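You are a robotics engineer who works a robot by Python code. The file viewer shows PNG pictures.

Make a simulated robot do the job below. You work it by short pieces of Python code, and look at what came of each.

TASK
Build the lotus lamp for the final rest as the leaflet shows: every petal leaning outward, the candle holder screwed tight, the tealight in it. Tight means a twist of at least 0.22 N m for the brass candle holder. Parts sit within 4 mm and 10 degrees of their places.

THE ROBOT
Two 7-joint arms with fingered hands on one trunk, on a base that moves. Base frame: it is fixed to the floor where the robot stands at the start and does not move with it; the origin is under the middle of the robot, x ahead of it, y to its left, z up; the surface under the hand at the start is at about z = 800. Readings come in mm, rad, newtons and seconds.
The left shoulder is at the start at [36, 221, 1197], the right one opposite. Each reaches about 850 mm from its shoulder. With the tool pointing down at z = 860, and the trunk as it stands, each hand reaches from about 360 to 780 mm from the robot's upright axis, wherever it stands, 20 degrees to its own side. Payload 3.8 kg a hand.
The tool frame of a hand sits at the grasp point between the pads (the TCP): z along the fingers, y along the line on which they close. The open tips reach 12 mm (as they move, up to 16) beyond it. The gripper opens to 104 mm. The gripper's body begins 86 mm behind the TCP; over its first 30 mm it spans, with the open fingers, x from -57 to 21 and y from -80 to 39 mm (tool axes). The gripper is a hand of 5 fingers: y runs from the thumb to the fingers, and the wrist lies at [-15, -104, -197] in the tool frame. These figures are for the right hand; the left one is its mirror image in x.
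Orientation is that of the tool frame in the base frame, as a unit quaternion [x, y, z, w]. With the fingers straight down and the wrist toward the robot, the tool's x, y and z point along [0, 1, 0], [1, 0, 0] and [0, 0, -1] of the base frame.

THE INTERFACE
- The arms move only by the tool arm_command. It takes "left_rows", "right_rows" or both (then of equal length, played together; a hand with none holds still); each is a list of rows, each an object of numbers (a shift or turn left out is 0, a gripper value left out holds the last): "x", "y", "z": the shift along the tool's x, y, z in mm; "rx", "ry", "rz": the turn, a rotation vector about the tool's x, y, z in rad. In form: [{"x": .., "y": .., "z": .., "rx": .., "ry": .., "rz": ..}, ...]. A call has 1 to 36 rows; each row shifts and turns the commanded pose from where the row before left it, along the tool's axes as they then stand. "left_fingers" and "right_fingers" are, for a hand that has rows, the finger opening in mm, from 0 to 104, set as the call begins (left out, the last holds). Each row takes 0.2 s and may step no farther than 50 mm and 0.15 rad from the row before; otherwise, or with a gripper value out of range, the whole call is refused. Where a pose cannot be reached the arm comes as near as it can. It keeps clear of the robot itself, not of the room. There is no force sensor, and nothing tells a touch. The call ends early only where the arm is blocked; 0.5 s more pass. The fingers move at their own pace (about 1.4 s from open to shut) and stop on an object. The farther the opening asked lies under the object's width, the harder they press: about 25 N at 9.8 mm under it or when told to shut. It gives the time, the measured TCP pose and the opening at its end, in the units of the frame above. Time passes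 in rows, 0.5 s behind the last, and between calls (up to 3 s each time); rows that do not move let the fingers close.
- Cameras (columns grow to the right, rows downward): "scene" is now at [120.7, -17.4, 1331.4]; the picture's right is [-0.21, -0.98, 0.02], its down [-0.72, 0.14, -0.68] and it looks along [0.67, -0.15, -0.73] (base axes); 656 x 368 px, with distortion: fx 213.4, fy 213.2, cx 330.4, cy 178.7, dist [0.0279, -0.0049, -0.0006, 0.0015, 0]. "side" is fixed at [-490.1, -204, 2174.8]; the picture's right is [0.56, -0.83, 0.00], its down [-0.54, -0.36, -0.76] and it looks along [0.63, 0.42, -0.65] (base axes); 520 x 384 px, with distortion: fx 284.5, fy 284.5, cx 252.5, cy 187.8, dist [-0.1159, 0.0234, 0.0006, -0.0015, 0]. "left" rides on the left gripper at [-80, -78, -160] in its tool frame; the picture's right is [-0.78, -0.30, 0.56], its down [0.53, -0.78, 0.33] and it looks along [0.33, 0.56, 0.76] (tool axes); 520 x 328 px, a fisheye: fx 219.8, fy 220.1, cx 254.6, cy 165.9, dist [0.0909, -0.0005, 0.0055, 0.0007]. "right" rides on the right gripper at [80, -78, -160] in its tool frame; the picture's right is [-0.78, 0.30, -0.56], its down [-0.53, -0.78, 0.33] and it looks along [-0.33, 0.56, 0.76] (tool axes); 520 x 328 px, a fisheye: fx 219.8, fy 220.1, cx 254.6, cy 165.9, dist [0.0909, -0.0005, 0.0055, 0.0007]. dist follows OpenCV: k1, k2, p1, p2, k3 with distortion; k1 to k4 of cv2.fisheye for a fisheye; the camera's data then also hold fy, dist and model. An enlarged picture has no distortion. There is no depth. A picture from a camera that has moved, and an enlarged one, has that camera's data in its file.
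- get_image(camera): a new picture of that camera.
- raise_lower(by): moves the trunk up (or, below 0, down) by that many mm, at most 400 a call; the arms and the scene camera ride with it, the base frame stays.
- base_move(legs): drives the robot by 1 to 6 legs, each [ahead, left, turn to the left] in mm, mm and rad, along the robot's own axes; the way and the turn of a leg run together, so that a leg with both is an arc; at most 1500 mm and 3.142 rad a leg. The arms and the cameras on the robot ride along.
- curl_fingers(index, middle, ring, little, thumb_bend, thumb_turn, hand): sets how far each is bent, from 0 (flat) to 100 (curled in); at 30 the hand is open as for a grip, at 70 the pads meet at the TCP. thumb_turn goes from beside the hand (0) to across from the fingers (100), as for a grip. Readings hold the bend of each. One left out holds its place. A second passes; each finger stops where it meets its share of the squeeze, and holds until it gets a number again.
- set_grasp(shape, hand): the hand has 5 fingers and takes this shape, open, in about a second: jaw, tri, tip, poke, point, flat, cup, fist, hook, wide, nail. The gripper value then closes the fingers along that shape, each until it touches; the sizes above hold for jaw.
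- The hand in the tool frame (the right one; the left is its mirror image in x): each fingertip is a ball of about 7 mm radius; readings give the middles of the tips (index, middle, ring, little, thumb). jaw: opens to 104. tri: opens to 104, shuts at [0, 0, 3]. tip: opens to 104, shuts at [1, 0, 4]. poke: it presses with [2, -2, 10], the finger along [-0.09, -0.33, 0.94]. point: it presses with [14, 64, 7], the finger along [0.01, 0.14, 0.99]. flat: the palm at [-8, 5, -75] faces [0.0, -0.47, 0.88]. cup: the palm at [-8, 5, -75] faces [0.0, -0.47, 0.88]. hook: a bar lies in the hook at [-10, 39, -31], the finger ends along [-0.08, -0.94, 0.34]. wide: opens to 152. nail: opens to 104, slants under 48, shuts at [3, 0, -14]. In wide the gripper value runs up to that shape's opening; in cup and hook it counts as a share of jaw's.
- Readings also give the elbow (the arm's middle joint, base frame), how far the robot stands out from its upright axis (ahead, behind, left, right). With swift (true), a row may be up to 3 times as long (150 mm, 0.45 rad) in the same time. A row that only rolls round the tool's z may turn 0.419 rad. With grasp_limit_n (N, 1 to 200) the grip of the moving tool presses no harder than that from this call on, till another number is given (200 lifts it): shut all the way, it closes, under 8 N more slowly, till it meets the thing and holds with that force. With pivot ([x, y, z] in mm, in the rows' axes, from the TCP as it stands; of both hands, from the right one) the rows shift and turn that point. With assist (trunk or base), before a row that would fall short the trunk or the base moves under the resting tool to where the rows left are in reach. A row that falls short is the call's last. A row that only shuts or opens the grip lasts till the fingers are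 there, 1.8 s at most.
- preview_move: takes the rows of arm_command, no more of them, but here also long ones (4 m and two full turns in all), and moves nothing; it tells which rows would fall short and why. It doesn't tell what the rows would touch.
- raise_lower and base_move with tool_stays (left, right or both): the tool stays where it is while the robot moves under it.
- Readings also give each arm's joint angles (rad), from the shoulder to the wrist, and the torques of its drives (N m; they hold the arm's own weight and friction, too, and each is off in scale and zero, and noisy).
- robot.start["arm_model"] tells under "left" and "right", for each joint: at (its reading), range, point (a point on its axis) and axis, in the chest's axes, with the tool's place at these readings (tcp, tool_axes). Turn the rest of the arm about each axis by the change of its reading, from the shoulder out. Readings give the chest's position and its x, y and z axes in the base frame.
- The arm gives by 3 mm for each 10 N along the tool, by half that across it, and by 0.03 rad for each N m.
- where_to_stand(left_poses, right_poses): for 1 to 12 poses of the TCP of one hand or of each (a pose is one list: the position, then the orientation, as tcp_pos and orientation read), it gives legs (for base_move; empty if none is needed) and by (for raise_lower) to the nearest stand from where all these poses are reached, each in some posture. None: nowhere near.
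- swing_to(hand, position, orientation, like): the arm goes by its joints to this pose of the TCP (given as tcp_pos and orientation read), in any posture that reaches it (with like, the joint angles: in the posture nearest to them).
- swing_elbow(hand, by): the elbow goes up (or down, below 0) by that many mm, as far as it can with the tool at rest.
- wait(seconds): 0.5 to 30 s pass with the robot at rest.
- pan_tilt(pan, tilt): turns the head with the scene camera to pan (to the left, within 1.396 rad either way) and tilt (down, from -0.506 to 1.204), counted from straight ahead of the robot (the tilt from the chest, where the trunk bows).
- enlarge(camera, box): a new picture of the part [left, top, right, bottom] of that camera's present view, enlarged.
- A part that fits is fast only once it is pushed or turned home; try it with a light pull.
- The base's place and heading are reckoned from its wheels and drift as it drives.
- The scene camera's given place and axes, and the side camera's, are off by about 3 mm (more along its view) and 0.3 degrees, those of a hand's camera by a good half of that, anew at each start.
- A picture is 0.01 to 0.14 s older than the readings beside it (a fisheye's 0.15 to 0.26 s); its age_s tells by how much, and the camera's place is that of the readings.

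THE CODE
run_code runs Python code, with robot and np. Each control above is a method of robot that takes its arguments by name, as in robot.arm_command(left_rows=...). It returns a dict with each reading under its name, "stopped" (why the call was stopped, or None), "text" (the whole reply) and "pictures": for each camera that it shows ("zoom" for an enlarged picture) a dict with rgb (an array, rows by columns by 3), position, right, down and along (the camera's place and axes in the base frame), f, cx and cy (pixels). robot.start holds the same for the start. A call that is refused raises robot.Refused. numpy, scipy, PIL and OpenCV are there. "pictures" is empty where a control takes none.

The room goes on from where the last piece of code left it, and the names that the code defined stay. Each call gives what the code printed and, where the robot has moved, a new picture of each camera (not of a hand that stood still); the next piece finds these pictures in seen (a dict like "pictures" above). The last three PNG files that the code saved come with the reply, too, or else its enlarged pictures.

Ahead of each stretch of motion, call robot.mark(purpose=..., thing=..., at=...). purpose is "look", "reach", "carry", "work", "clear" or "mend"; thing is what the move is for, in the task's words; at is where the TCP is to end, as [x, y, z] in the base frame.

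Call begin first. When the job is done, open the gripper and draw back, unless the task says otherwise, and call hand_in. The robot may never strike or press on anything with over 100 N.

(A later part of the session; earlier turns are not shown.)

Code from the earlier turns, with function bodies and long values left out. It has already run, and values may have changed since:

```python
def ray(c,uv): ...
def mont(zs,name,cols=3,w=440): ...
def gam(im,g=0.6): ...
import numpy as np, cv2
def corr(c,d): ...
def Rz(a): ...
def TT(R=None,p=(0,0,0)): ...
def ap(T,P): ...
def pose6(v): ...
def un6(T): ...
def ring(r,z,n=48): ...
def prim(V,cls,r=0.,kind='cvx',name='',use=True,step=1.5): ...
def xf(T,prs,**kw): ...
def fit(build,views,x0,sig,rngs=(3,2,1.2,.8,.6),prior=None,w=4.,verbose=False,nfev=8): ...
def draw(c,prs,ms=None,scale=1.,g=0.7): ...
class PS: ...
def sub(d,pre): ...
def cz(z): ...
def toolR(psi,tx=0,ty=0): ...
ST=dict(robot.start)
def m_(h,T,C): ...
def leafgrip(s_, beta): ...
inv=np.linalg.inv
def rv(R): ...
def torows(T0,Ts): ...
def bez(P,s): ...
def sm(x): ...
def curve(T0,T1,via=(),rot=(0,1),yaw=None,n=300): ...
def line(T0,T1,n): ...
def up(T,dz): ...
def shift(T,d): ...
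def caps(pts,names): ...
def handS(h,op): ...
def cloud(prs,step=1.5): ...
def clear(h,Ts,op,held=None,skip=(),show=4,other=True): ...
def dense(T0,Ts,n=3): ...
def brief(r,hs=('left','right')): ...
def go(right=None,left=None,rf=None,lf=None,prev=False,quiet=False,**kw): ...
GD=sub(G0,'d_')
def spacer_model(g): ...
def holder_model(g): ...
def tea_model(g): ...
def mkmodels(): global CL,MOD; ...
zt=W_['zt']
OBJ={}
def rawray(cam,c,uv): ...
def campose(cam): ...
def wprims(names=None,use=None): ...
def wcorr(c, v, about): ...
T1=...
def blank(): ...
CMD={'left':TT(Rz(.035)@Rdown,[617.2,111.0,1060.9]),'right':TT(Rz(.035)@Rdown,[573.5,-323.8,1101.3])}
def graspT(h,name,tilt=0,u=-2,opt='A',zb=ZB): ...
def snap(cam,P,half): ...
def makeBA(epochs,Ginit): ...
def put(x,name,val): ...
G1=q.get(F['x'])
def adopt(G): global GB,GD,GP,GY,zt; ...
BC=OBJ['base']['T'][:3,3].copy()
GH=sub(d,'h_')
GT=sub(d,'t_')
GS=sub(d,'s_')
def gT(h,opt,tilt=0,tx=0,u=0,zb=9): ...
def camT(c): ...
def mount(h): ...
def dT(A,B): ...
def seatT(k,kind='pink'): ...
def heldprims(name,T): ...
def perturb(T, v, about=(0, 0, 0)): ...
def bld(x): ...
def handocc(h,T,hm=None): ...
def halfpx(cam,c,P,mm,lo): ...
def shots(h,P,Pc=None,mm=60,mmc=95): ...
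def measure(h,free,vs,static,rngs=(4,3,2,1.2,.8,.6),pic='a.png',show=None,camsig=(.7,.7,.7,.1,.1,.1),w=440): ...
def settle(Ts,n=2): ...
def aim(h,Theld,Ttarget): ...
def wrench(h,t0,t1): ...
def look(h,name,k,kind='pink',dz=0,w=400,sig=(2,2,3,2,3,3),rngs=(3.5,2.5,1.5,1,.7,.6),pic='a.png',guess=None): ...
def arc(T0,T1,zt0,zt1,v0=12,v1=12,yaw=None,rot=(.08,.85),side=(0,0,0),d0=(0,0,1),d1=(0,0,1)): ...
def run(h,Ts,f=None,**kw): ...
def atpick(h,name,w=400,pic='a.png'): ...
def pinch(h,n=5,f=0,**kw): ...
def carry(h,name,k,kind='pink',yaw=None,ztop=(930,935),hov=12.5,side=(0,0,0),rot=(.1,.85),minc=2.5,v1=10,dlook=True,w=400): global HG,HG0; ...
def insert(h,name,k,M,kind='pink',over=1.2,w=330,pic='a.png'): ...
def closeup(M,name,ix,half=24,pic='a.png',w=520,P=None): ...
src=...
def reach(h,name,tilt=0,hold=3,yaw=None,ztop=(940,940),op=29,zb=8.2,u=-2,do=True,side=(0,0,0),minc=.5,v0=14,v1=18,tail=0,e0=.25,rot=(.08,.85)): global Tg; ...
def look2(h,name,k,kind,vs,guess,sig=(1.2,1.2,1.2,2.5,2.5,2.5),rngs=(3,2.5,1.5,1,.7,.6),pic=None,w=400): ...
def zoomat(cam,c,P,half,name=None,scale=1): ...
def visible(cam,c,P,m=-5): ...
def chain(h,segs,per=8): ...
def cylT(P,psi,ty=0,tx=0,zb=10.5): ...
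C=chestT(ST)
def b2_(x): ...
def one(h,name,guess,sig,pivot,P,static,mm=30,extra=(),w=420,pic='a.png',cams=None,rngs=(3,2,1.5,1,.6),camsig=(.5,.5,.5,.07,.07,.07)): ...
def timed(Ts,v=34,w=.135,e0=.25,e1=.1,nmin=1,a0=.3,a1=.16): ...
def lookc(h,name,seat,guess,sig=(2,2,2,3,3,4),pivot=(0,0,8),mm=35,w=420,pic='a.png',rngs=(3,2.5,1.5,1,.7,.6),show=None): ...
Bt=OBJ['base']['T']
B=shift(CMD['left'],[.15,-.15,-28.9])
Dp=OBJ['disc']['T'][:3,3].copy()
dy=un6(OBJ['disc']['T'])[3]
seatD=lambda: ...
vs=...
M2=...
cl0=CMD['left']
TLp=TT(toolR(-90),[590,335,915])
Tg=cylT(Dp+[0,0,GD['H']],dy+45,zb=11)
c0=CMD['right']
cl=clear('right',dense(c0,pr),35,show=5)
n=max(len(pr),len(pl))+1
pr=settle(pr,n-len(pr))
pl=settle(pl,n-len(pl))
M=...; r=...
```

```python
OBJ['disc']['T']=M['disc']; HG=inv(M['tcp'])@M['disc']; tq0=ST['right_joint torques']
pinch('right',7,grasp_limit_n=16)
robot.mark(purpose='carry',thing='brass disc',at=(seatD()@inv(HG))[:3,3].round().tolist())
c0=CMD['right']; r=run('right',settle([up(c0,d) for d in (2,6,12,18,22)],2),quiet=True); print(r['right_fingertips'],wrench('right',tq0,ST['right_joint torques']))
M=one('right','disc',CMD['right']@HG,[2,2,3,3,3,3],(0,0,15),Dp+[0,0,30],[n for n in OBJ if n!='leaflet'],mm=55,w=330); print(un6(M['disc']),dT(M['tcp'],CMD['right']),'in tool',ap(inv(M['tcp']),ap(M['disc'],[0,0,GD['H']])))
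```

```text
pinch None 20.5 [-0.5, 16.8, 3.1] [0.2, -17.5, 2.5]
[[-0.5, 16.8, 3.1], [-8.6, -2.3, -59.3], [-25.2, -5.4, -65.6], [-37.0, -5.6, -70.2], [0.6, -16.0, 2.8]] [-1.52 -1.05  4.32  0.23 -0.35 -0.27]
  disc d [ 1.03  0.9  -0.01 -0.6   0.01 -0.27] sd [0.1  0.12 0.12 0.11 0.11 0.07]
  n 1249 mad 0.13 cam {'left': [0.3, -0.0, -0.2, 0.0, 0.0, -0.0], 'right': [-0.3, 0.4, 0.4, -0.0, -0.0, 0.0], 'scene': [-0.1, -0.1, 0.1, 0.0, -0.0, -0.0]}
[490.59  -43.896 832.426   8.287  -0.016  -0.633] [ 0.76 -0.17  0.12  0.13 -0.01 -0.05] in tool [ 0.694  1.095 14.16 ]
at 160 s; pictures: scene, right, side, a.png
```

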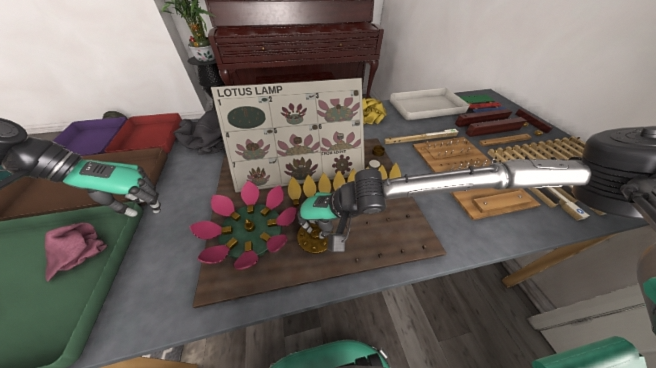

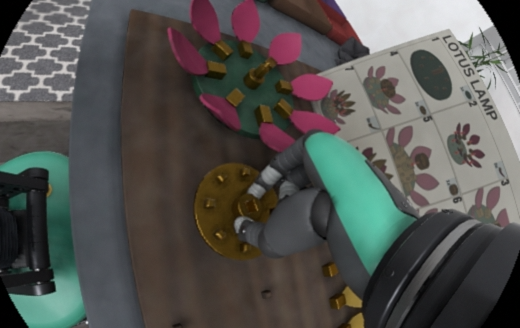

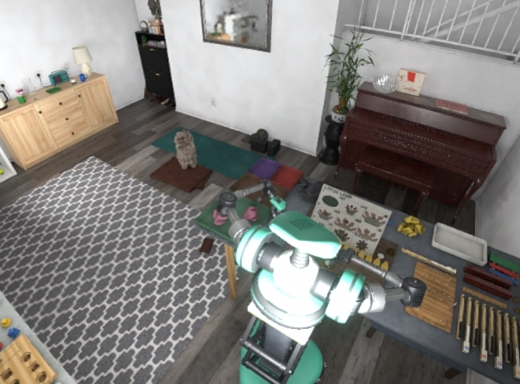

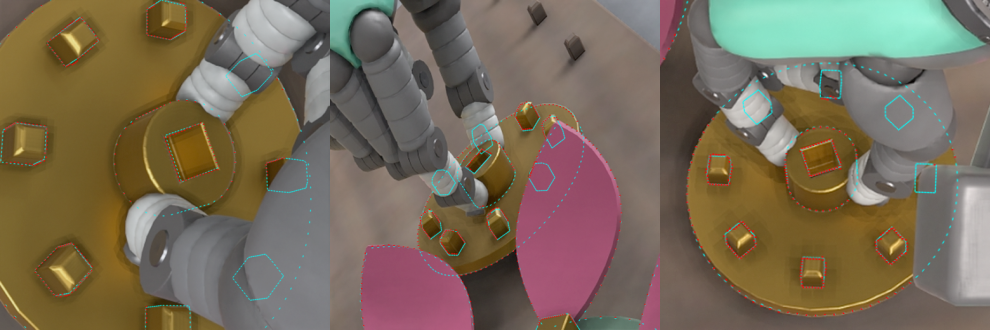

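```python
HG=inv(M['tcp'])@M['disc']; c0=CMD['right']; Bt=OBJ['base']['T']; Th=up(Bt,45)@inv(HG)
pr=timed(arc(c0,Th,945,940,40,12,yaw=-8.6,rot=(.2,.9)),v=26,e0=.2,a0=.25)
cl=clear('right',dense(c0,pr),22,held=('disc',HG),skip=('table',),show=5); print(len(pr),cl)
if run('right',settle(pr),prev=True) and cl[0][0]>2.5:
    r=run('right',settle(pr)); print(r['right_fingertips'])
    M=lookc('right','disc',Bt,CMD['right']@HG,sig=(2,2,2,2,2,2),pivot=(0,0,12),mm=55)
```

```text
15 [(3.3, 'base', 'held', 'row44'), (17.3, 'base', 'index', 'row44'), (17.5, 'P7', 'held', 'row7'), (23.2, 'P6', 'held', 'row7'), (23.3, 'P7', 'middle', 'row0')]
preview 17 rows: every row is in reach
t 163.4 stopped None
 right [551.9, 118.6, 889.0] op 20.0 q [ 1.49  0.32 -1.71  1.73  0.9  -0.91  0.86] elbow [ 417. -286. 1144.] ["right joints allow a turn about the tool's z of: [2.094, -2.094]"]
  right off by [ 0.61 -0.1  -0.76] [0.13 0.08 0.08]
[[-0.5, 16.8, 3.1], [-8.6, -2.3, -59.3], [-25.2, -5.4, -65.6], [-37.0, -5.6, -70.2], [0.6, -16.0, 2.8]]
  disc d [-0.09  0.55 -0.57 -0.29 -0.55  0.02] sd [0.16 0.11 0.11 0.07 0.08 0.06]
  base d [ 0.05 -0.04 -0.03 -0.01  0.   -0.  ] sd [0.15 0.1  0.09 0.03 0.03 0.05]
  n 4274 mad 0.16 cam {'left': [-0.6, 0.1, -1.0, 0.0, 0.1, 0.1], 'right': [-0.8, 0.5, -0.4, 0.1, 0.0, -0.1], 'scene': [0.2, -0.3, -0.5, -0.0, 0.0, 0.0]}
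  REL [-0.08  0.53 44.47  0.03 -0.55 -0.28] tcp-cmd [ 0.19  0.26 -0.28  0.24  0.01 -0.01] base [551.62 120.12  -0.33]
at 163 s; pictures: scene, right, side, a.png
```

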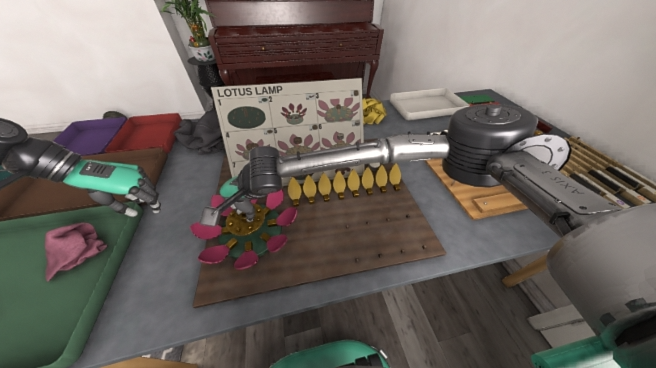

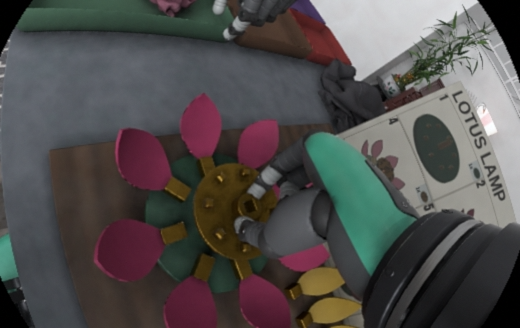

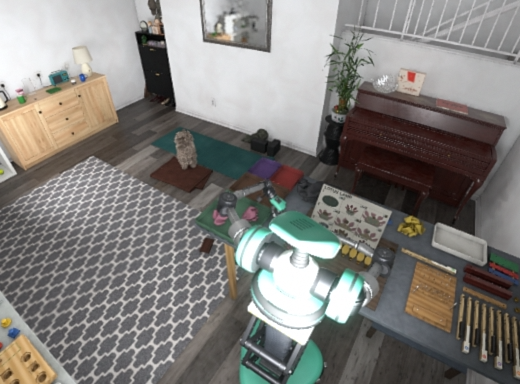

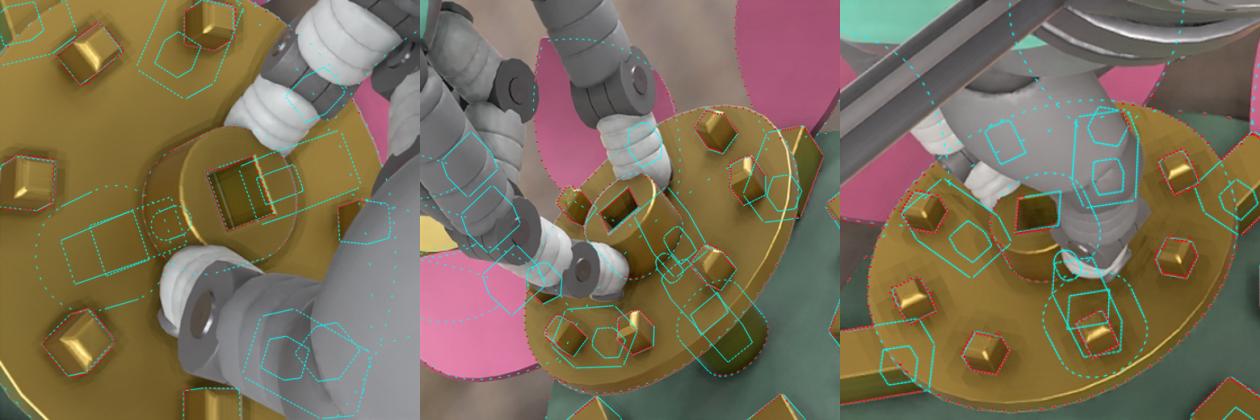

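```python
Bt=OBJ['base']['T']; A=aim('right',M['disc'],up(Bt,38))
r=run('right',settle(line(CMD['right'],A,2)+[up(A,-d) for d in (2.5,5,7.5,10)],1),quiet=True); print(r['stopped'],r['right_fingertips'])
M=lookc('right','disc',Bt,up(Bt,28.5),sig=(2,2,3,2,2,2),pivot=(0,0,12),mm=55,pic=None)
if M['rel'][2]<30.3 and np.abs(M['rel'][:2]).max()<.9:
    B=shift(CMD['right'],[-M['rel'][0]*.5,-M['rel'][1]*.5,-(M['rel'][2]-GS['H']+1.8)])
    r=run('right',settle(line(CMD['right'],B,4),2),quiet=True); print(r['stopped'],r['right_fingertips'])
    M=lookc('right','disc',OBJ['base']['T'],up(OBJ['base']['T'],GS['H']),sig=(2,2,3,2,2,2),pivot=(0,0,12),mm=55,w=330)
```

```text
None [[-0.5, 16.8, 3.1], [-8.6, -2.3, -59.3], [-25.2, -5.4, -65.6], [-37.0, -5.6, -70.2], [0.6, -16.0, 2.8]]
  disc d [0.3  0.25 1.04 0.82 1.18 0.01] sd [0.16 0.1  0.11 0.08 0.1  0.06]
  base d [ 0.2   0.02 -0.05 -0.01 -0.01 -0.01] sd [0.16 0.1  0.09 0.03 0.03 0.05]
  n 4292 mad 0.19 cam {'left': [-0.2, 0.1, -0.5, 0.0, 0.1, 0.1], 'right': [0.0, -0.2, -2.0, 0.1, 0.2, -0.1], 'scene': [0.1, -1.1, -0.5, -0.1, 0.0, 0.1]}
  REL [-0.17  0.4  29.59  0.03  1.18  0.83] tcp-cmd [ 0.57  0.45  1.99 -0.02 -0.23 -0.05] base [551.82 120.15  -0.34]
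None [[-0.6, 15.8, 2.5], [-8.6, -2.3, -59.3], [-25.2, -5.4, -65.6], [-37.0, -5.6, -70.2], [0.6, -16.0, 2.8]]
  disc d [ 0.12 -0.    0.96  0.16 -0.17  0.14] sd [0.17 0.11 0.1  0.08 0.09 0.06]
  base d [ 0.19 -0.14 -0.03 -0.    0.   -0.01] sd [0.16 0.1  0.09 0.03 0.03 0.05]
  n 4193 mad 0.16 cam {'left': [-0.5, 0.4, -1.1, 0.0, 0.0, 0.0], 'right': [-1.1, 0.1, -1.3, 0.0, 0.0, -0.1], 'scene': [0.0, -0.3, 0.2, 0.0, 0.0, 0.1]}
  REL [-0.05  0.16 16.59  0.14 -0.18  0.16] tcp-cmd [ 0.67  0.3   3.73  0.14 -0.15  0.  ] base [552.01 120.01  -0.35]
at 166 s; pictures: scene, right, side, a.png
```

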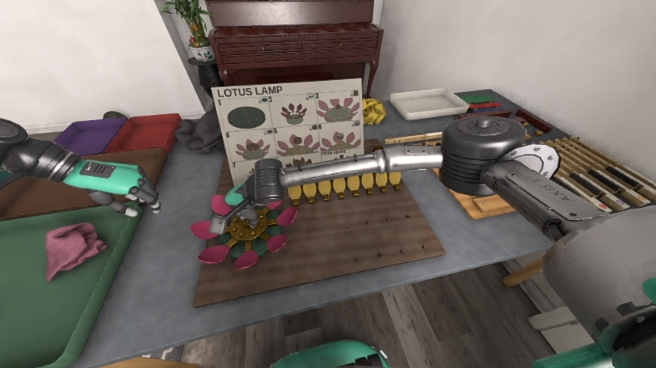

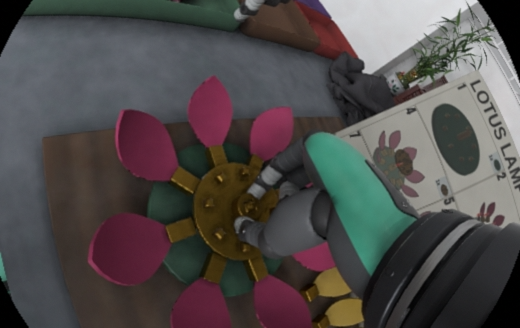

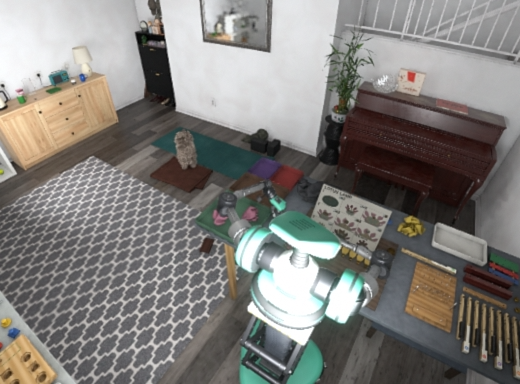

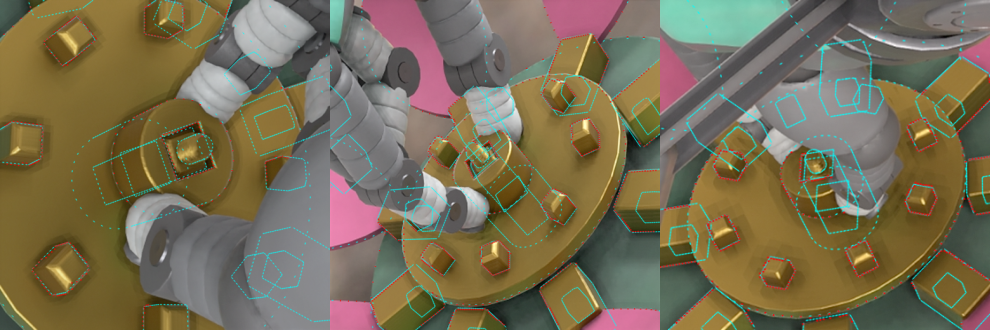

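```python
GS['H']=16.5; mkmodels(); OBJ['disc']['T']=seatD(); OBJ['disc']['on']=True
Hp=OBJ['holder']['T'][:3,3].copy()
print([(p_,m_('right',cylT(Hp,p_,ty,zb=11),C),clear('right',[cylT(Hp,p_,ty,zb=11)],61,skip=('table','holder'),show=1)[0][:3]) for p_,ty in ((0,0),(15,0),(15,-8),(30,-8),(30,-15))])
Tg=cylT(Hp,15,-5,zb=11); Th=up(Tg,24); c0=CMD['right']; c1=up(c0,26)
p0=[up(c0,2.5)]*3+[up(c0,7),up(c0,16),c1]
pr=timed(arc(c1,Th,970,975,4,14,yaw=-30,side=(-25,-25,0)),e0=.3); cl=clear('right',dense(c1,pr),61,show=4); print(len(pr),cl)
if run('right',p0+pr,prev=True) and cl[0][0]>5:
    robot.mark(purpose='clear',thing='brass disc',at=c1[:3,3].round().tolist()); run('right',p0,34,quiet=True)
    robot.mark(purpose='reach',thing='brass candle holder',at=Tg[:3,3].round().tolist()); r=run('right',settle(pr,1),61); print(r['right_fingertips'])
    c=campose('right'); vs=[zoomat('right',c,Hp+[0,0,8],42),zoomat('right',c,OBJ['tea']['T'][:3,3]+[0,0,8],42),zoomat('right',c,ap(OBJ['Y6']['T'],[15,0,25]),70),zoomat('scene',campose('scene'),[760,-315,820],20)]
    mont([gam(v['rgb']) for v in vs[:2]],'a.png',2,520)
```

```text
[(0, 0.27, (30.1, 'tea', 'thumb')), (15, 0.08, (39.3, 'tea', 'thumb')), (15, 0.27, (37.0, 'tea', 'thumb')), (30, 0.08, (47.0, 'tea', 'thumb')), (30, 0.3, (43.9, 'tea', 'thumb'))]
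22 [(-7.5, 'leaflet', 'index', 'row44'), (16.8, 'holder', 'index', 'row65'), (23.0, 'disc', 'index', 'row0'), (28.0, 'table', 'index', 'row65')]
preview 28 rows: every row is in reach
at 166 s; pictures: scene, side
```

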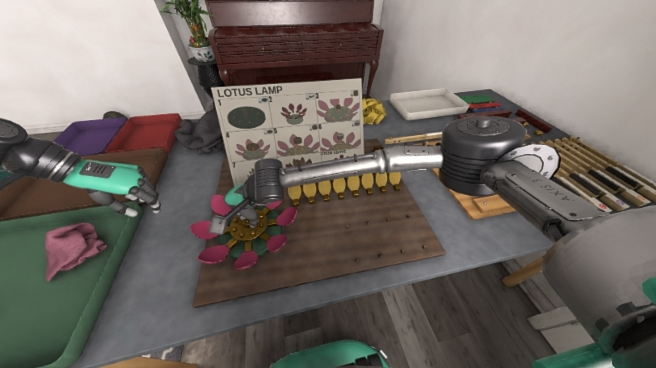

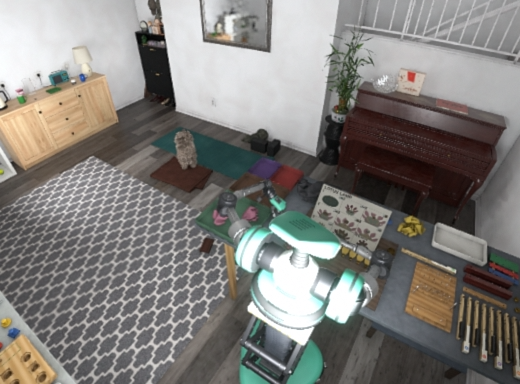

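```python
Tg=cylT(Hp,0,0,zb=11); Th=up(Tg,24)
def path2(T0,T1,via,v0,v1,yaw,rot=(.08,.85)):
    A=up(T0,v0); B=up(T1,v1); return [T0]+line(T0,A,12)[:-1]+curve(A,B,via,rot,yaw)+line(B,T1,12)
P_=Th[:3,3]
pr=timed(path2(c1,Th,[[552,110,965],[560,-150,975],[660,-420,975],[P_[0]-15,P_[1]-15,945]],4,12,-45),e0=.3); cl=clear('right',dense(c1,pr),61,show=5); print(len(pr),cl,clear('right',[Tg],61,show=4))
if run('right',p0+pr,prev=True) and cl[0][0]>12:
    robot.mark(purpose='clear',thing='brass disc',at=c1[:3,3].round().tolist()); run('right',p0,34,quiet=True)
    robot.mark(purpose='reach',thing='brass candle holder',at=Tg[:3,3].round().tolist()); r=run('right',settle(pr,1),61); print(r['right_fingertips'])
    c=campose('right'); vs=[zoomat('right',c,Hp+[0,0,8],42),zoomat('right',c,OBJ['tea']['T'][:3,3]+[0,0,8],42),zoomat('right',c,ap(OBJ['Y6']['T'],[15,0,25]),70),zoomat('scene',campose('scene'),[760,-315,820],20)]
    mont([gam(v['rgb']) for v in vs[:2]],'a.png',2,520)
```

```text
24 [(16.9, 'holder', 'index', 'row71'), (22.8, 'disc', 'index', 'row0'), (28.1, 'table', 'index', 'row71'), (30.3, 'base', 'index', 'row0'), (35.8, 'tea', 'thumb', 'row71')] [(4.1, 'table', 'index', 'row0'), (8.3, 'holder', 'index', 'row0'), (30.1, 'tea', 'thumb', 'row0'), (43.2, 'leaflet', 'camera', 'row0')]
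preview 30 rows: every row is in reach
t 172.9 stopped None
 right [801.8, -335.3, 849.0] op 58.4 q [ 1.42  0.64 -1.63  0.79  1.42 -0.66  0.26] elbow [ 382. -374. 1137.] ["right joints allow a turn about the tool's z of: [1.047, -0.175]"]
  right off by [1.61 0.27 0.53] [ 0.16 -0.16 -0.32]
[[0.0, 37.1, 4.2], [-8.7, -3.5, -47.3], [-25.0, -7.3, -56.3], [-35.4, -7.6, -62.5], [-0.1, -38.4, 2.9]]
at 173 s; pictures: scene, right, side, a.png
```

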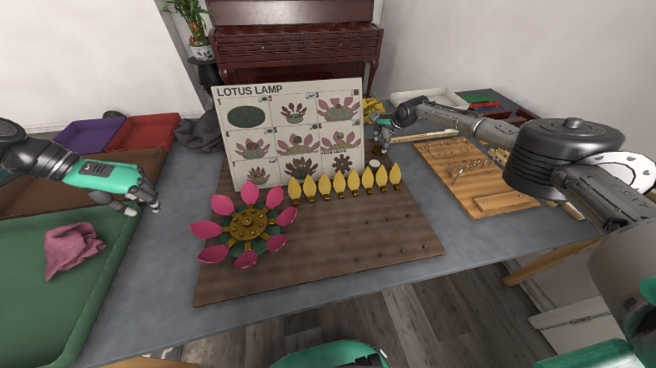

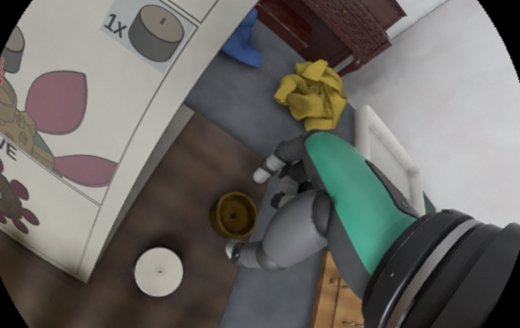

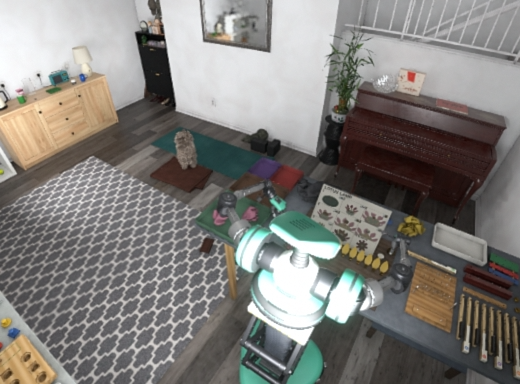

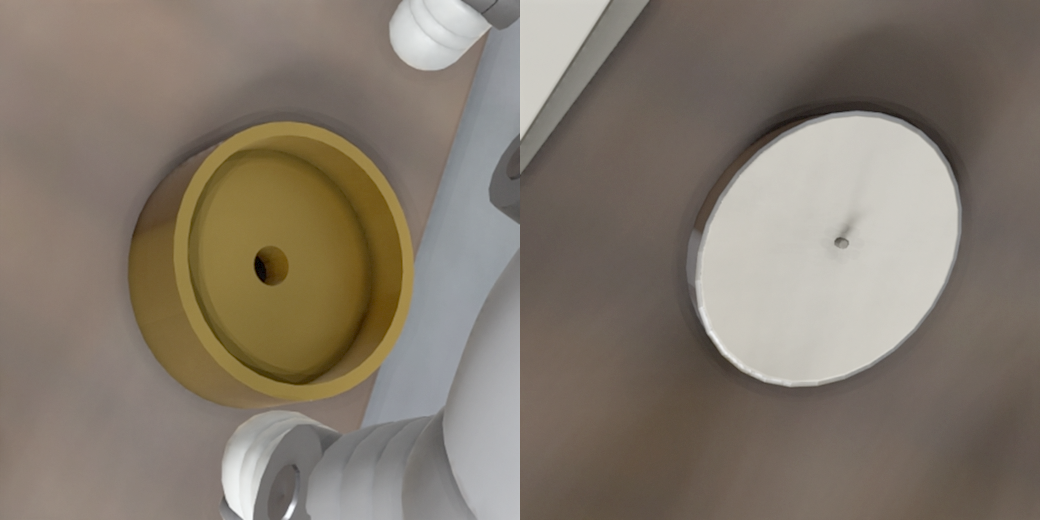

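```python
def holder_model(g): return [prim(np.r_[ring(g['R'],0,48),ring(g['R'],g['H'],48)],'gold',name='holder',step=1.5),prim(ring(g['ri'],g['H'],48),'any',kind='hole',name='rim',step=1.5)]
def tea_model(g): return [prim(np.r_[ring(g['R'],0,48),ring(g['R'],g['H'],48)],'any',name='tea',step=1.5),prim(ring(g['R']-.5,g['H'],48),'white',kind='loop',name='top',step=1.5)]
vv=vs+[T1['right'][6]]
p2=PS(); p2.add('H',Hp[:2],3); p2.add('T',OBJ['tea']['T'][:2,3],3); p2.add('hr',3.1,.3); p2.add('cr',np.zeros(6),[.7,.7,.7,.08,.08,.08]); p2.add('cs',np.zeros(6),[.5,.5,.5,.07,.07,.07])
for k,g in (('h_',dict(GH,H=17.5,fl=7.)),('t_',dict(GT,H=17.))):
    for a_,b_ in g.items(): p2.add(k+a_,float(b_),2)
occ=handocc('right',camT(cz(vs[0]))@inv(mount('right'))); st=wprims(['Y5','Y6','Y7'])
def b2_(x):
    d=p2.get(x); prs=xf(pose6([*d['H'],zt]),holder_model(sub(d,'h_')))+xf(pose6([*d['T'],zt]),tea_model(sub(d,'t_')))+st
    hole=xf(pose6([*d['H'],zt]),[prim(ring(d['hr'],d['h_fl'],16),'any',kind='hole',step=.6)])
    return [prs+occ]*4+[prs],[corr(cz(v),d['cr']) for v in vv[:3]]+[corr(cz(vv[3]),d['cs']),corr(cz(vv[4]),G1['e_1right'])]
F2=fit(b2_,vv,p2.x,p2.s,rngs=(3,2.5,2,1.5,1,.6)); d=p2.get(F2['x']); print({k:np.round(v,2) for k,v in d.items()},F2['mad'],F2['n']); prs,cs=b2_(F2['x'])
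hc=np.array([271,266.]); rr=ray(cs[0],hc); tt=((d['H']-cs[0]['position'][:2])@rr[:2])/(rr[:2]@rr[:2]); print('floor',cs[0]['position']+tt*rr-[0,0,zt])
mont([draw(cs[i],prs[i][:4],F2['M'][i]) for i in (0,1,3)],'a.png',3,440)
```

```text
{'H': array([ 800.14, -335.64]), 'T': array([ 724.59, -290.55]), 'hr': np.float64(3.1), 'cr': array([ 1.51, -2.18, -2.96,  0.04, -0.08, -0.13]), 'cs': array([ 0.26, -0.11,  0.12, -0.02, -0.02, -0.04]), 'h_R': np.float64(22.46), 'h_H': np.float64(18.05), 'h_ri': np.float64(20.12), 'h_fl': np.float64(7.0), 't_R': np.float64(19.01), 't_H': np.float64(19.92)} 0.10234046869254984 1003
floor [ 800.014 -335.762    7.995]
at 173 s; pictures: a.png
```

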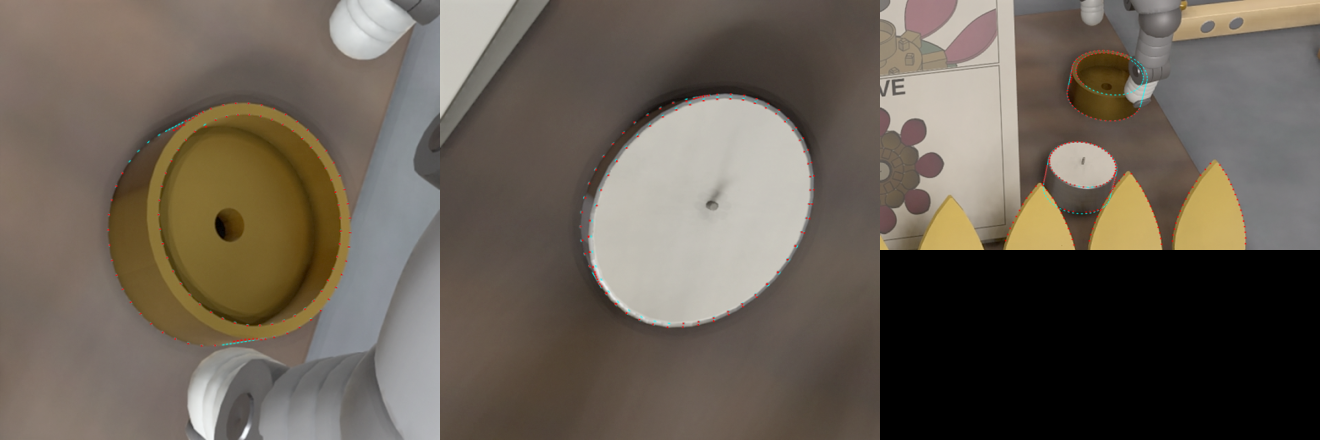

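```python
GH=sub(d,'h_'); GH['fl']=8.; GT=sub(d,'t_'); mkmodels(); OBJ['holder']['T']=pose6([*d['H'],zt,0]); OBJ['tea']['T']=pose6([*d['T'],zt,0]); Hp=OBJ['holder']['T'][:3,3].copy()
Tt=camT(cs[0])@inv(mount('right')); e=dT(Tt,CMD['right']); print(e)
Tg=shift(cylT(Hp,0,0,zb=11.3),[-e[0]*.7,-e[1]*.7,0])
r=run('right',settle(timed(line(CMD['right'],Tg,20),v=8,e0=.5,e1=.25),2),quiet=True)
M=one('right','holder',OBJ['holder']['T'],[.4,.4,.1,.1,.1,.01],(0,0,9),Hp+[0,0,10],['tea','Y6','Y7'],mm=40,cams=('right','scene'),pic=None,camsig=(1,1,1,.1,.1,.1)); print(dT(M['tcp'],CMD['right']),'in tool',ap(inv(M['tcp']),ap(M['holder'],[0,0,0])))
pin=ap(inv(M['tcp']),ap(M['holder'],[0,0,0]))
if np.abs(pin[:2]).max()<1.5:
    pinch('right',7,grasp_limit_n=12)
    M=one('right','holder',OBJ['holder']['T'],[2,2,.3,.5,.5,.01],(0,0,9),Hp+[0,0,10],['tea','Y6','Y7'],mm=40,cams=('right','scene'),w=330); print(dT(M['tcp'],CMD['right']),'in tool',ap(inv(M['tcp']),ap(M['holder'],[0,0,0])))
```

```text
[ 1.68  0.89  3.46  0.22 -0.16 -0.11]
  holder d [-0.02 -0.07  0.   -0.   -0.02 -0.  ] sd [0.17 0.15 0.09 0.1  0.1  0.01]
  n 351 mad 0.05 cam {'right': [1.0, 0.8, -0.6, -0.0, 0.0, -0.0], 'scene': [0.2, -0.3, 0.2, -0.0, -0.0, -0.0]}
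[ 1.96  0.19  0.08  0.21 -0.23 -0.26] in tool [ 0.307 -0.869 14.575]
 pinch None 38.6 [-0.3, 25.3, 3.9] [0.2, -27.4, 2.7]
  holder d [ 0.11 -0.02 -0.07 -0.06  0.05 -0.  ] sd [0.26 0.17 0.22 0.28 0.29 0.01]
  n 333 mad 0.05 cam {'right': [0.8, 0.5, -0.1, -0.0, 0.1, -0.0], 'scene': [0.1, -0.0, 0.0, -0.0, -0.0, -0.0]}
[ 2.38  0.14 -0.16  0.17 -0.28 -0.25] in tool [ 0.405 -1.172 14.407]
at 177 s; pictures: scene, right, side, a.png
```

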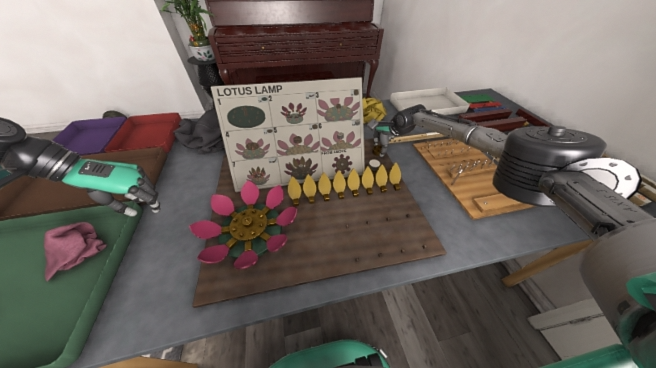

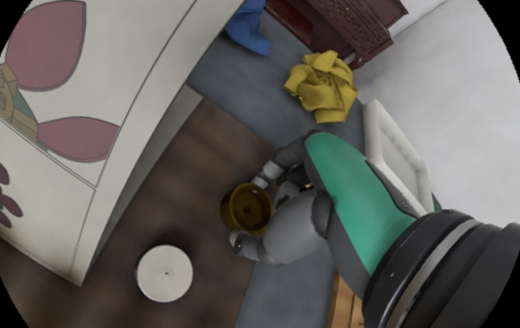

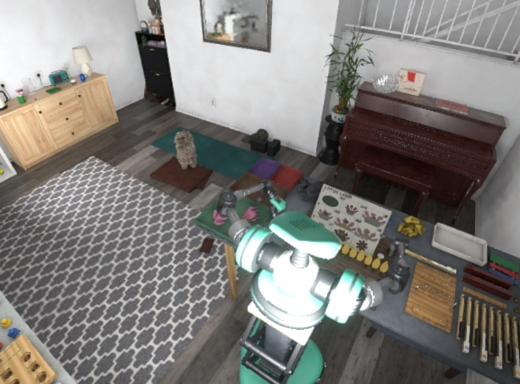

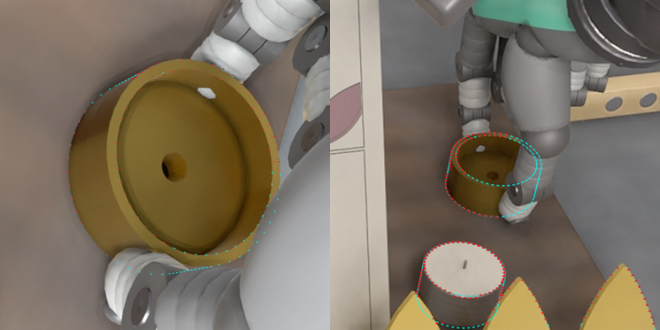

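```python
HG=inv(M['tcp'])@M['holder']; HG=HG@TT(Rz(0)); c0=CMD['right']; Bt=OBJ['base']['T']
print([(p_,m_('right',TT(toolR(p_),BC+[0,0,52]),C)) for p_ in (140,130,120,110,0,-20,-30,-40)])
PSI0=120
Th=up(Bt,45)@TT(Rz(PSI0))@inv(HG); P_=Th[:3,3]; p_=c0[:3,3]
pr=timed(path2(c0,Th,[[p_[0]-10,p_[1]-12,950],[650,-420,985],[545,-150,985],[P_[0],P_[1]-10,975]],14,12,PSI0,rot=(.3,.92)),e0=.15)
cl=clear('right',dense(c0,pr),45,held=('holder',HG),skip=('table',),show=5); print(len(pr),cl)
if run('right',settle(pr),prev=True) and cl[0][0]>2.5:
    robot.mark(purpose='carry',thing='brass candle holder',at=up(Th,-9)[:3,3].round().tolist()); r=run('right',settle(pr,3)); print(r['right_fingertips'])
    M=lookc('right','holder',Bt,CMD['right']@HG,sig=(2,2,2,2,2,.01),pivot=(0,0,11),mm=45)
```

```text
[(140, 0.33), (130, 0.43), (120, 0.51), (110, 0.58), (0, 0.5), (-20, 0.36), (-30, 0.29), (-40, 0.22)]
29 [(3.3, 'base', 'held', 'row86'), (9.6, 'disc', 'held', 'row86'), (19.5, 'disc', 'index', 'row86'), (23.7, 'base', 'thumb', 'row86'), (28.5, 'spacer', 'held', 'row86')]
preview 31 rows: every row is in reach
t 183.8 stopped None
 right [553.3, 120.9, 884.5] op 38.2 q [ 1.42  0.11 -1.57  1.11  1.99 -1.18 -1.24] elbow [ 422. -222. 1129.] ["right joints allow a turn about the tool's z of: [3.316, -0.698]"]
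  right off by [ 1.41 -0.29 -0.85] [ 0.19  0.04 -0.08]
[[-0.3, 25.3, 3.9], [-7.2, -1.7, -59.8], [-25.2, -4.0, -65.7], [-37.0, -5.0, -70.8], [0.2, -27.4, 2.7]]
  holder d [-1.01 -0.73 -0.99 -1.37  0.11  0.  ] sd [0.13 0.19 0.14 0.22 0.27 0.01]
  base d [-0.16  0.34 -0.04  0.02  0.01  0.08] sd [0.18 0.12 0.1  0.03 0.03 0.05]
  n 3611 mad 0.15 cam {'left': [0.5, 0.1, -0.4, 0.0, -0.0, -0.0], 'right': [-0.6, -0.4, -0.4, -0.1, 0.1, -0.0], 'scene': [-0.1, -0.5, -0.7, -0.0, 0.0, 0.0]}
  REL [  1.49  -0.73  44.05 119.92   0.13  -1.37] tcp-cmd [ 1.   -1.15  0.16  0.16  0.12 -0.02] base [551.85 120.35  -0.27]
at 184 s; pictures: scene, right, side, a.png
```

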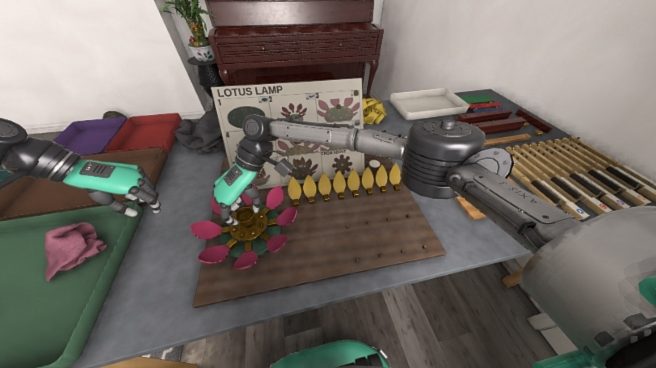

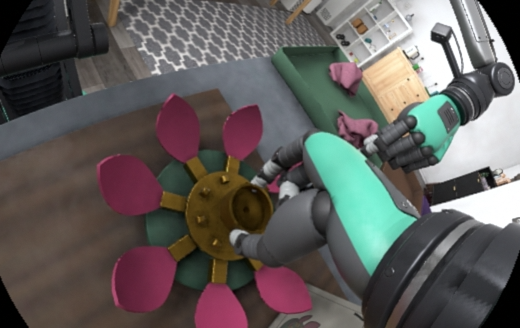

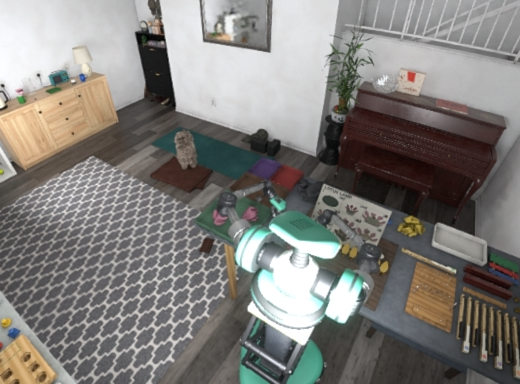

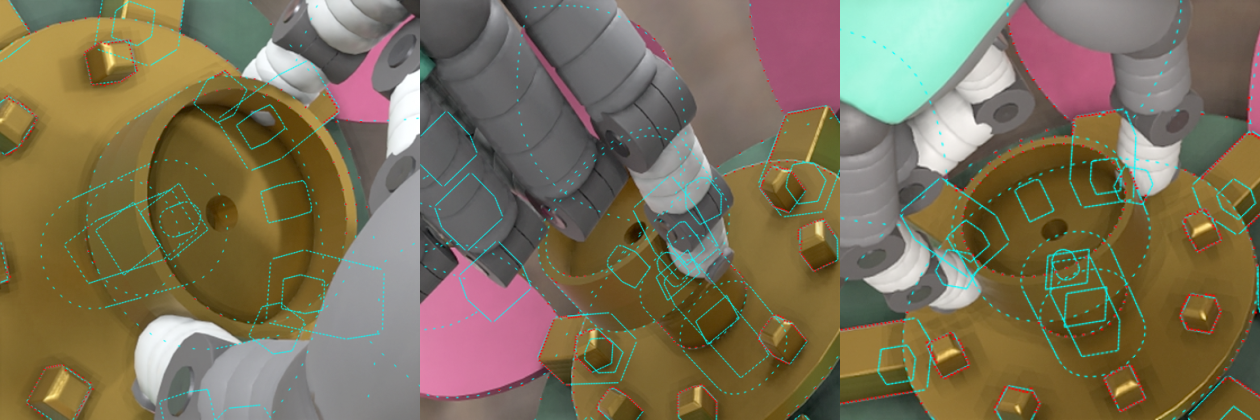

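```python
src=src.replace("if m!=k and o[0]<b[2]","if m!=k and not(p.get('thru') and prs[m]['name']=='holder') and o[0]<b[2]"); open('vis.py','w').write(src); exec(src)
def holder_model(g): return [prim(np.r_[ring(g['R'],0,48),ring(g['R'],g['H'],48)],'any',name='holder',step=1.5),dict(prim(ring(g['ri'],g['H'],48),'any',kind='hole',name='rim',step=1.5),thru=1),
    dict(prim(ring(g['R'],g['H'],48),'any',kind='loop',name='rim',step=1.5),thru=1),dict(prim(ring(g.get('hr',3.15),g['fl'],16),'any',kind='hole',name='thread',step=.5),thru=1)]
mkmodels()
M=lookc('right','holder',OBJ['base']['T'],M['holder'],sig=(1,1,1,2,2,.01),pivot=(0,0,11),mm=45,pic=None,rngs=(1.2,1,.8,.6,.5))
closeup(M,'holder',[0,3,5],half=30,P=ap(M['holder'],[0,0,9]),w=480)
```

```text
holder d [-0.04  0.    0.03  0.08  0.13 -0.  ] sd [0.13 0.17 0.11 0.14 0.16 0.01]
  base d [ 0.05  0.04 -0.03  0.01  0.01 -0.01] sd [0.18 0.12 0.1  0.03 0.03 0.05]
  n 4155 mad 0.14 cam {'left': [0.5, -0.0, -0.3, -0.0, -0.0, -0.0], 'right': [-0.6, -0.3, -0.1, -0.1, 0.1, -0.0], 'scene': [-0.2, -0.7, -0.7, -0.0, 0.0, 0.0]}
  REL [  1.45  -0.82  44.12 119.92   0.27  -1.29] tcp-cmd [ 1.02 -1.   -0.09  0.15  0.11 -0.02] base [551.9  120.39  -0.28]
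at 184 s; pictures: a.png
```

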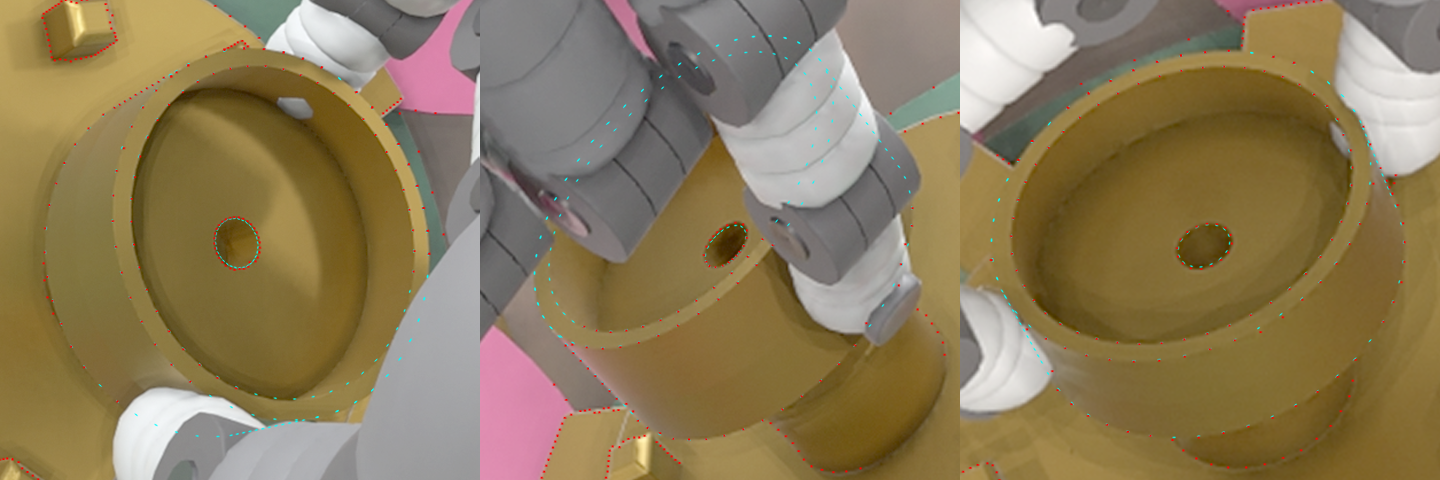

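```python
GH['hr']=3.4; mkmodels(); Bt=OBJ['base']['T']; yaw0=M['rel'][3]
A=aim('right',M['holder'],up(Bt,42.8)@TT(Rz(yaw0))); tq0=ST['right_joint torques']
r=run('right',settle(line(CMD['right'],A,2)+[up(A,-d) for d in (1.5,3,4.5,5.3)],2),quiet=True); print(r['stopped'],r['right_fingertips'],wrench('right',tq0,ST['right_joint torques']))
def hlook(z,yaw=0,pic=None,sig=(1,1,2,2,2,.01),rngs=(2,1.5,1,.8,.6,.5)):
    M=lookc('right','holder',OBJ['base']['T'],up(OBJ['base']['T'],z)@TT(Rz(yaw)),sig=sig,pivot=(0,0,11),mm=45,pic=None,rngs=rngs)
    if pic: closeup(M,'holder',[i for i,v in enumerate(M['vs']) if i==0 or v['cam']!=M['vs'][i-1]['cam']],half=32,P=ap(M['holder'],[0,0,7]),w=380,pic=pic)
    return M
M=hlook(39,yaw0,'a.png')
```

```text
None [[-0.3, 25.3, 3.9], [-7.2, -1.7, -59.8], [-25.2, -4.0, -65.7], [-37.0, -5.0, -70.8], [-0.7, -27.6, 3.9]] [ 0.17  2.57 -2.67 -0.22 -0.32 -0.11]
  holder d [ 0.1   0.35 -0.27 -0.4   0.22 -0.  ] sd [0.12 0.18 0.11 0.14 0.16 0.01]
  base d [ 0.03 -0.04 -0.03  0.02 -0.    0.02] sd [0.18 0.11 0.1  0.03 0.03 0.05]
  n 4147 mad 0.14 cam {'left': [0.4, 0.3, -0.8, -0.0, -0.0, -0.0], 'right': [-0.5, 0.1, -0.3, -0.1, 0.0, -0.0], 'scene': [-0.2, -0.6, -0.7, -0.0, 0.0, 0.0]}
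  REL [ -0.34  -0.03  38.77 119.9    0.23  -0.39] tcp-cmd [ 0.58 -0.75  0.98 -0.1  -0.31 -0.06] base [551.93 120.35  -0.25]
at 186 s; pictures: scene, right, side, a.png
```

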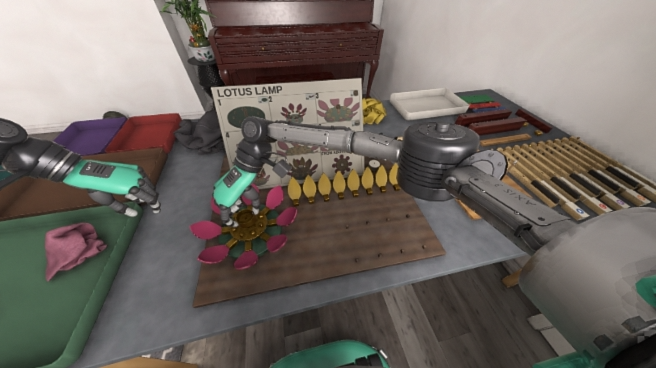

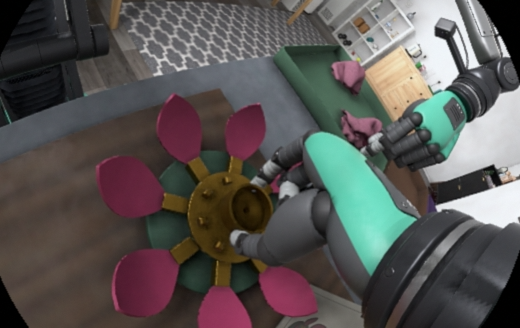

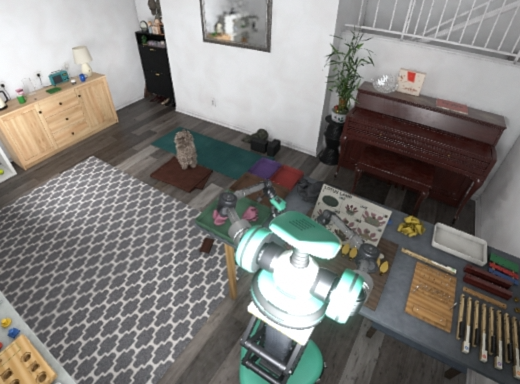

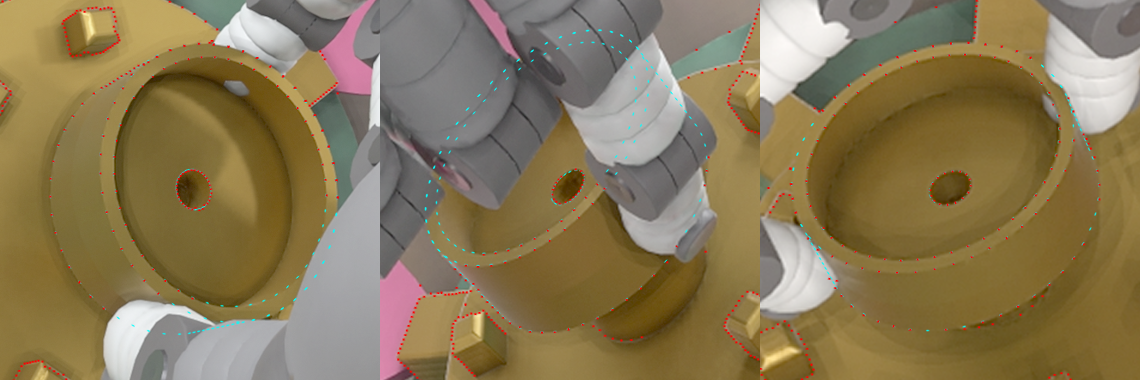

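```python
AX=np.array([-.1,-1.15,11.])
def psi(h): y=CMD[h][:3,1]; return np.degrees(np.arctan2(y[1],y[0]))
def turn(h,deg,dz=0,w=.14,e0=.4,e1=.3,T0=None,ax=None):
    T0=CMD[h] if T0 is None else T0; p=ap(T0,AX if ax is None else ax)
    Ts=[TT(None,p+[0,0,dz*a])@TT(Rz(deg*a))@TT(None,-p)@T0 for a in np.linspace(0,1,60)]
    return timed(Ts,w=w,e0=e0,e1=e1,a0=.4,a1=.5)
robot.mark(purpose='work',thing='brass candle holder',at=CMD['right'][:3,3].round().tolist())
c1=up(CMD['right'],-1.5); pr=[c1]+turn('right',-70,-.3,T0=c1)
tq0=ST['right_joint torques']
if run('right',pr,prev=True):
    r=run('right',settle(pr,2)); print(r['right_fingertips'],r['right_joint torques'])
    M=hlook(38.5,0,'a.png')
```

```text
preview 12 rows: every row is in reach
t 188.4 stopped None
 right [552.5, 122.9, 878.5] op 37.2 q [ 1.61  0.29 -1.87  1.69  1.02 -0.73  0.83] elbow [ 424. -276. 1175.] ["right joints allow a turn about the tool's z of: [2.094, -1.92]"]
  right off by [0.61 1.1  1.55] [ 0.14 -0.05  0.11]
[[-0.3, 23.9, 4.0], [-7.2, -1.7, -59.8], [-25.2, -4.0, -65.7], [-37.0, -5.0, -70.8], [-0.2, -30.1, 2.8]] [13.96, -1.62, 7.98, 0.41, -0.15, 0.87, -0.02]
  holder d [-0.32 -0.18  0.08 -0.06 -0.24 -0.  ] sd [0.16 0.11 0.1  0.12 0.12 0.01]
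  base d [ 0.1  -0.15 -0.01  0.    0.01 -0.13] sd [0.16 0.1  0.09 0.03 0.03 0.05]
  n 4189 mad 0.13 cam {'left': [-0.1, 1.0, -1.1, -0.0, 0.1, 0.0], 'right': [-0.7, 0.4, -1.0, 0.0, 0.2, -0.3], 'scene': [0.0, -0.6, -0.1, -0.1, 0.0, 0.1]}
  REL [-0.43 -0.01 38.59  0.13 -0.25 -0.06] tcp-cmd [ 1.16  0.05  2.04  0.2  -0.3   0.16] base [552.02 120.21  -0.38]
at 188 s; pictures: scene, right, side, a.png
```

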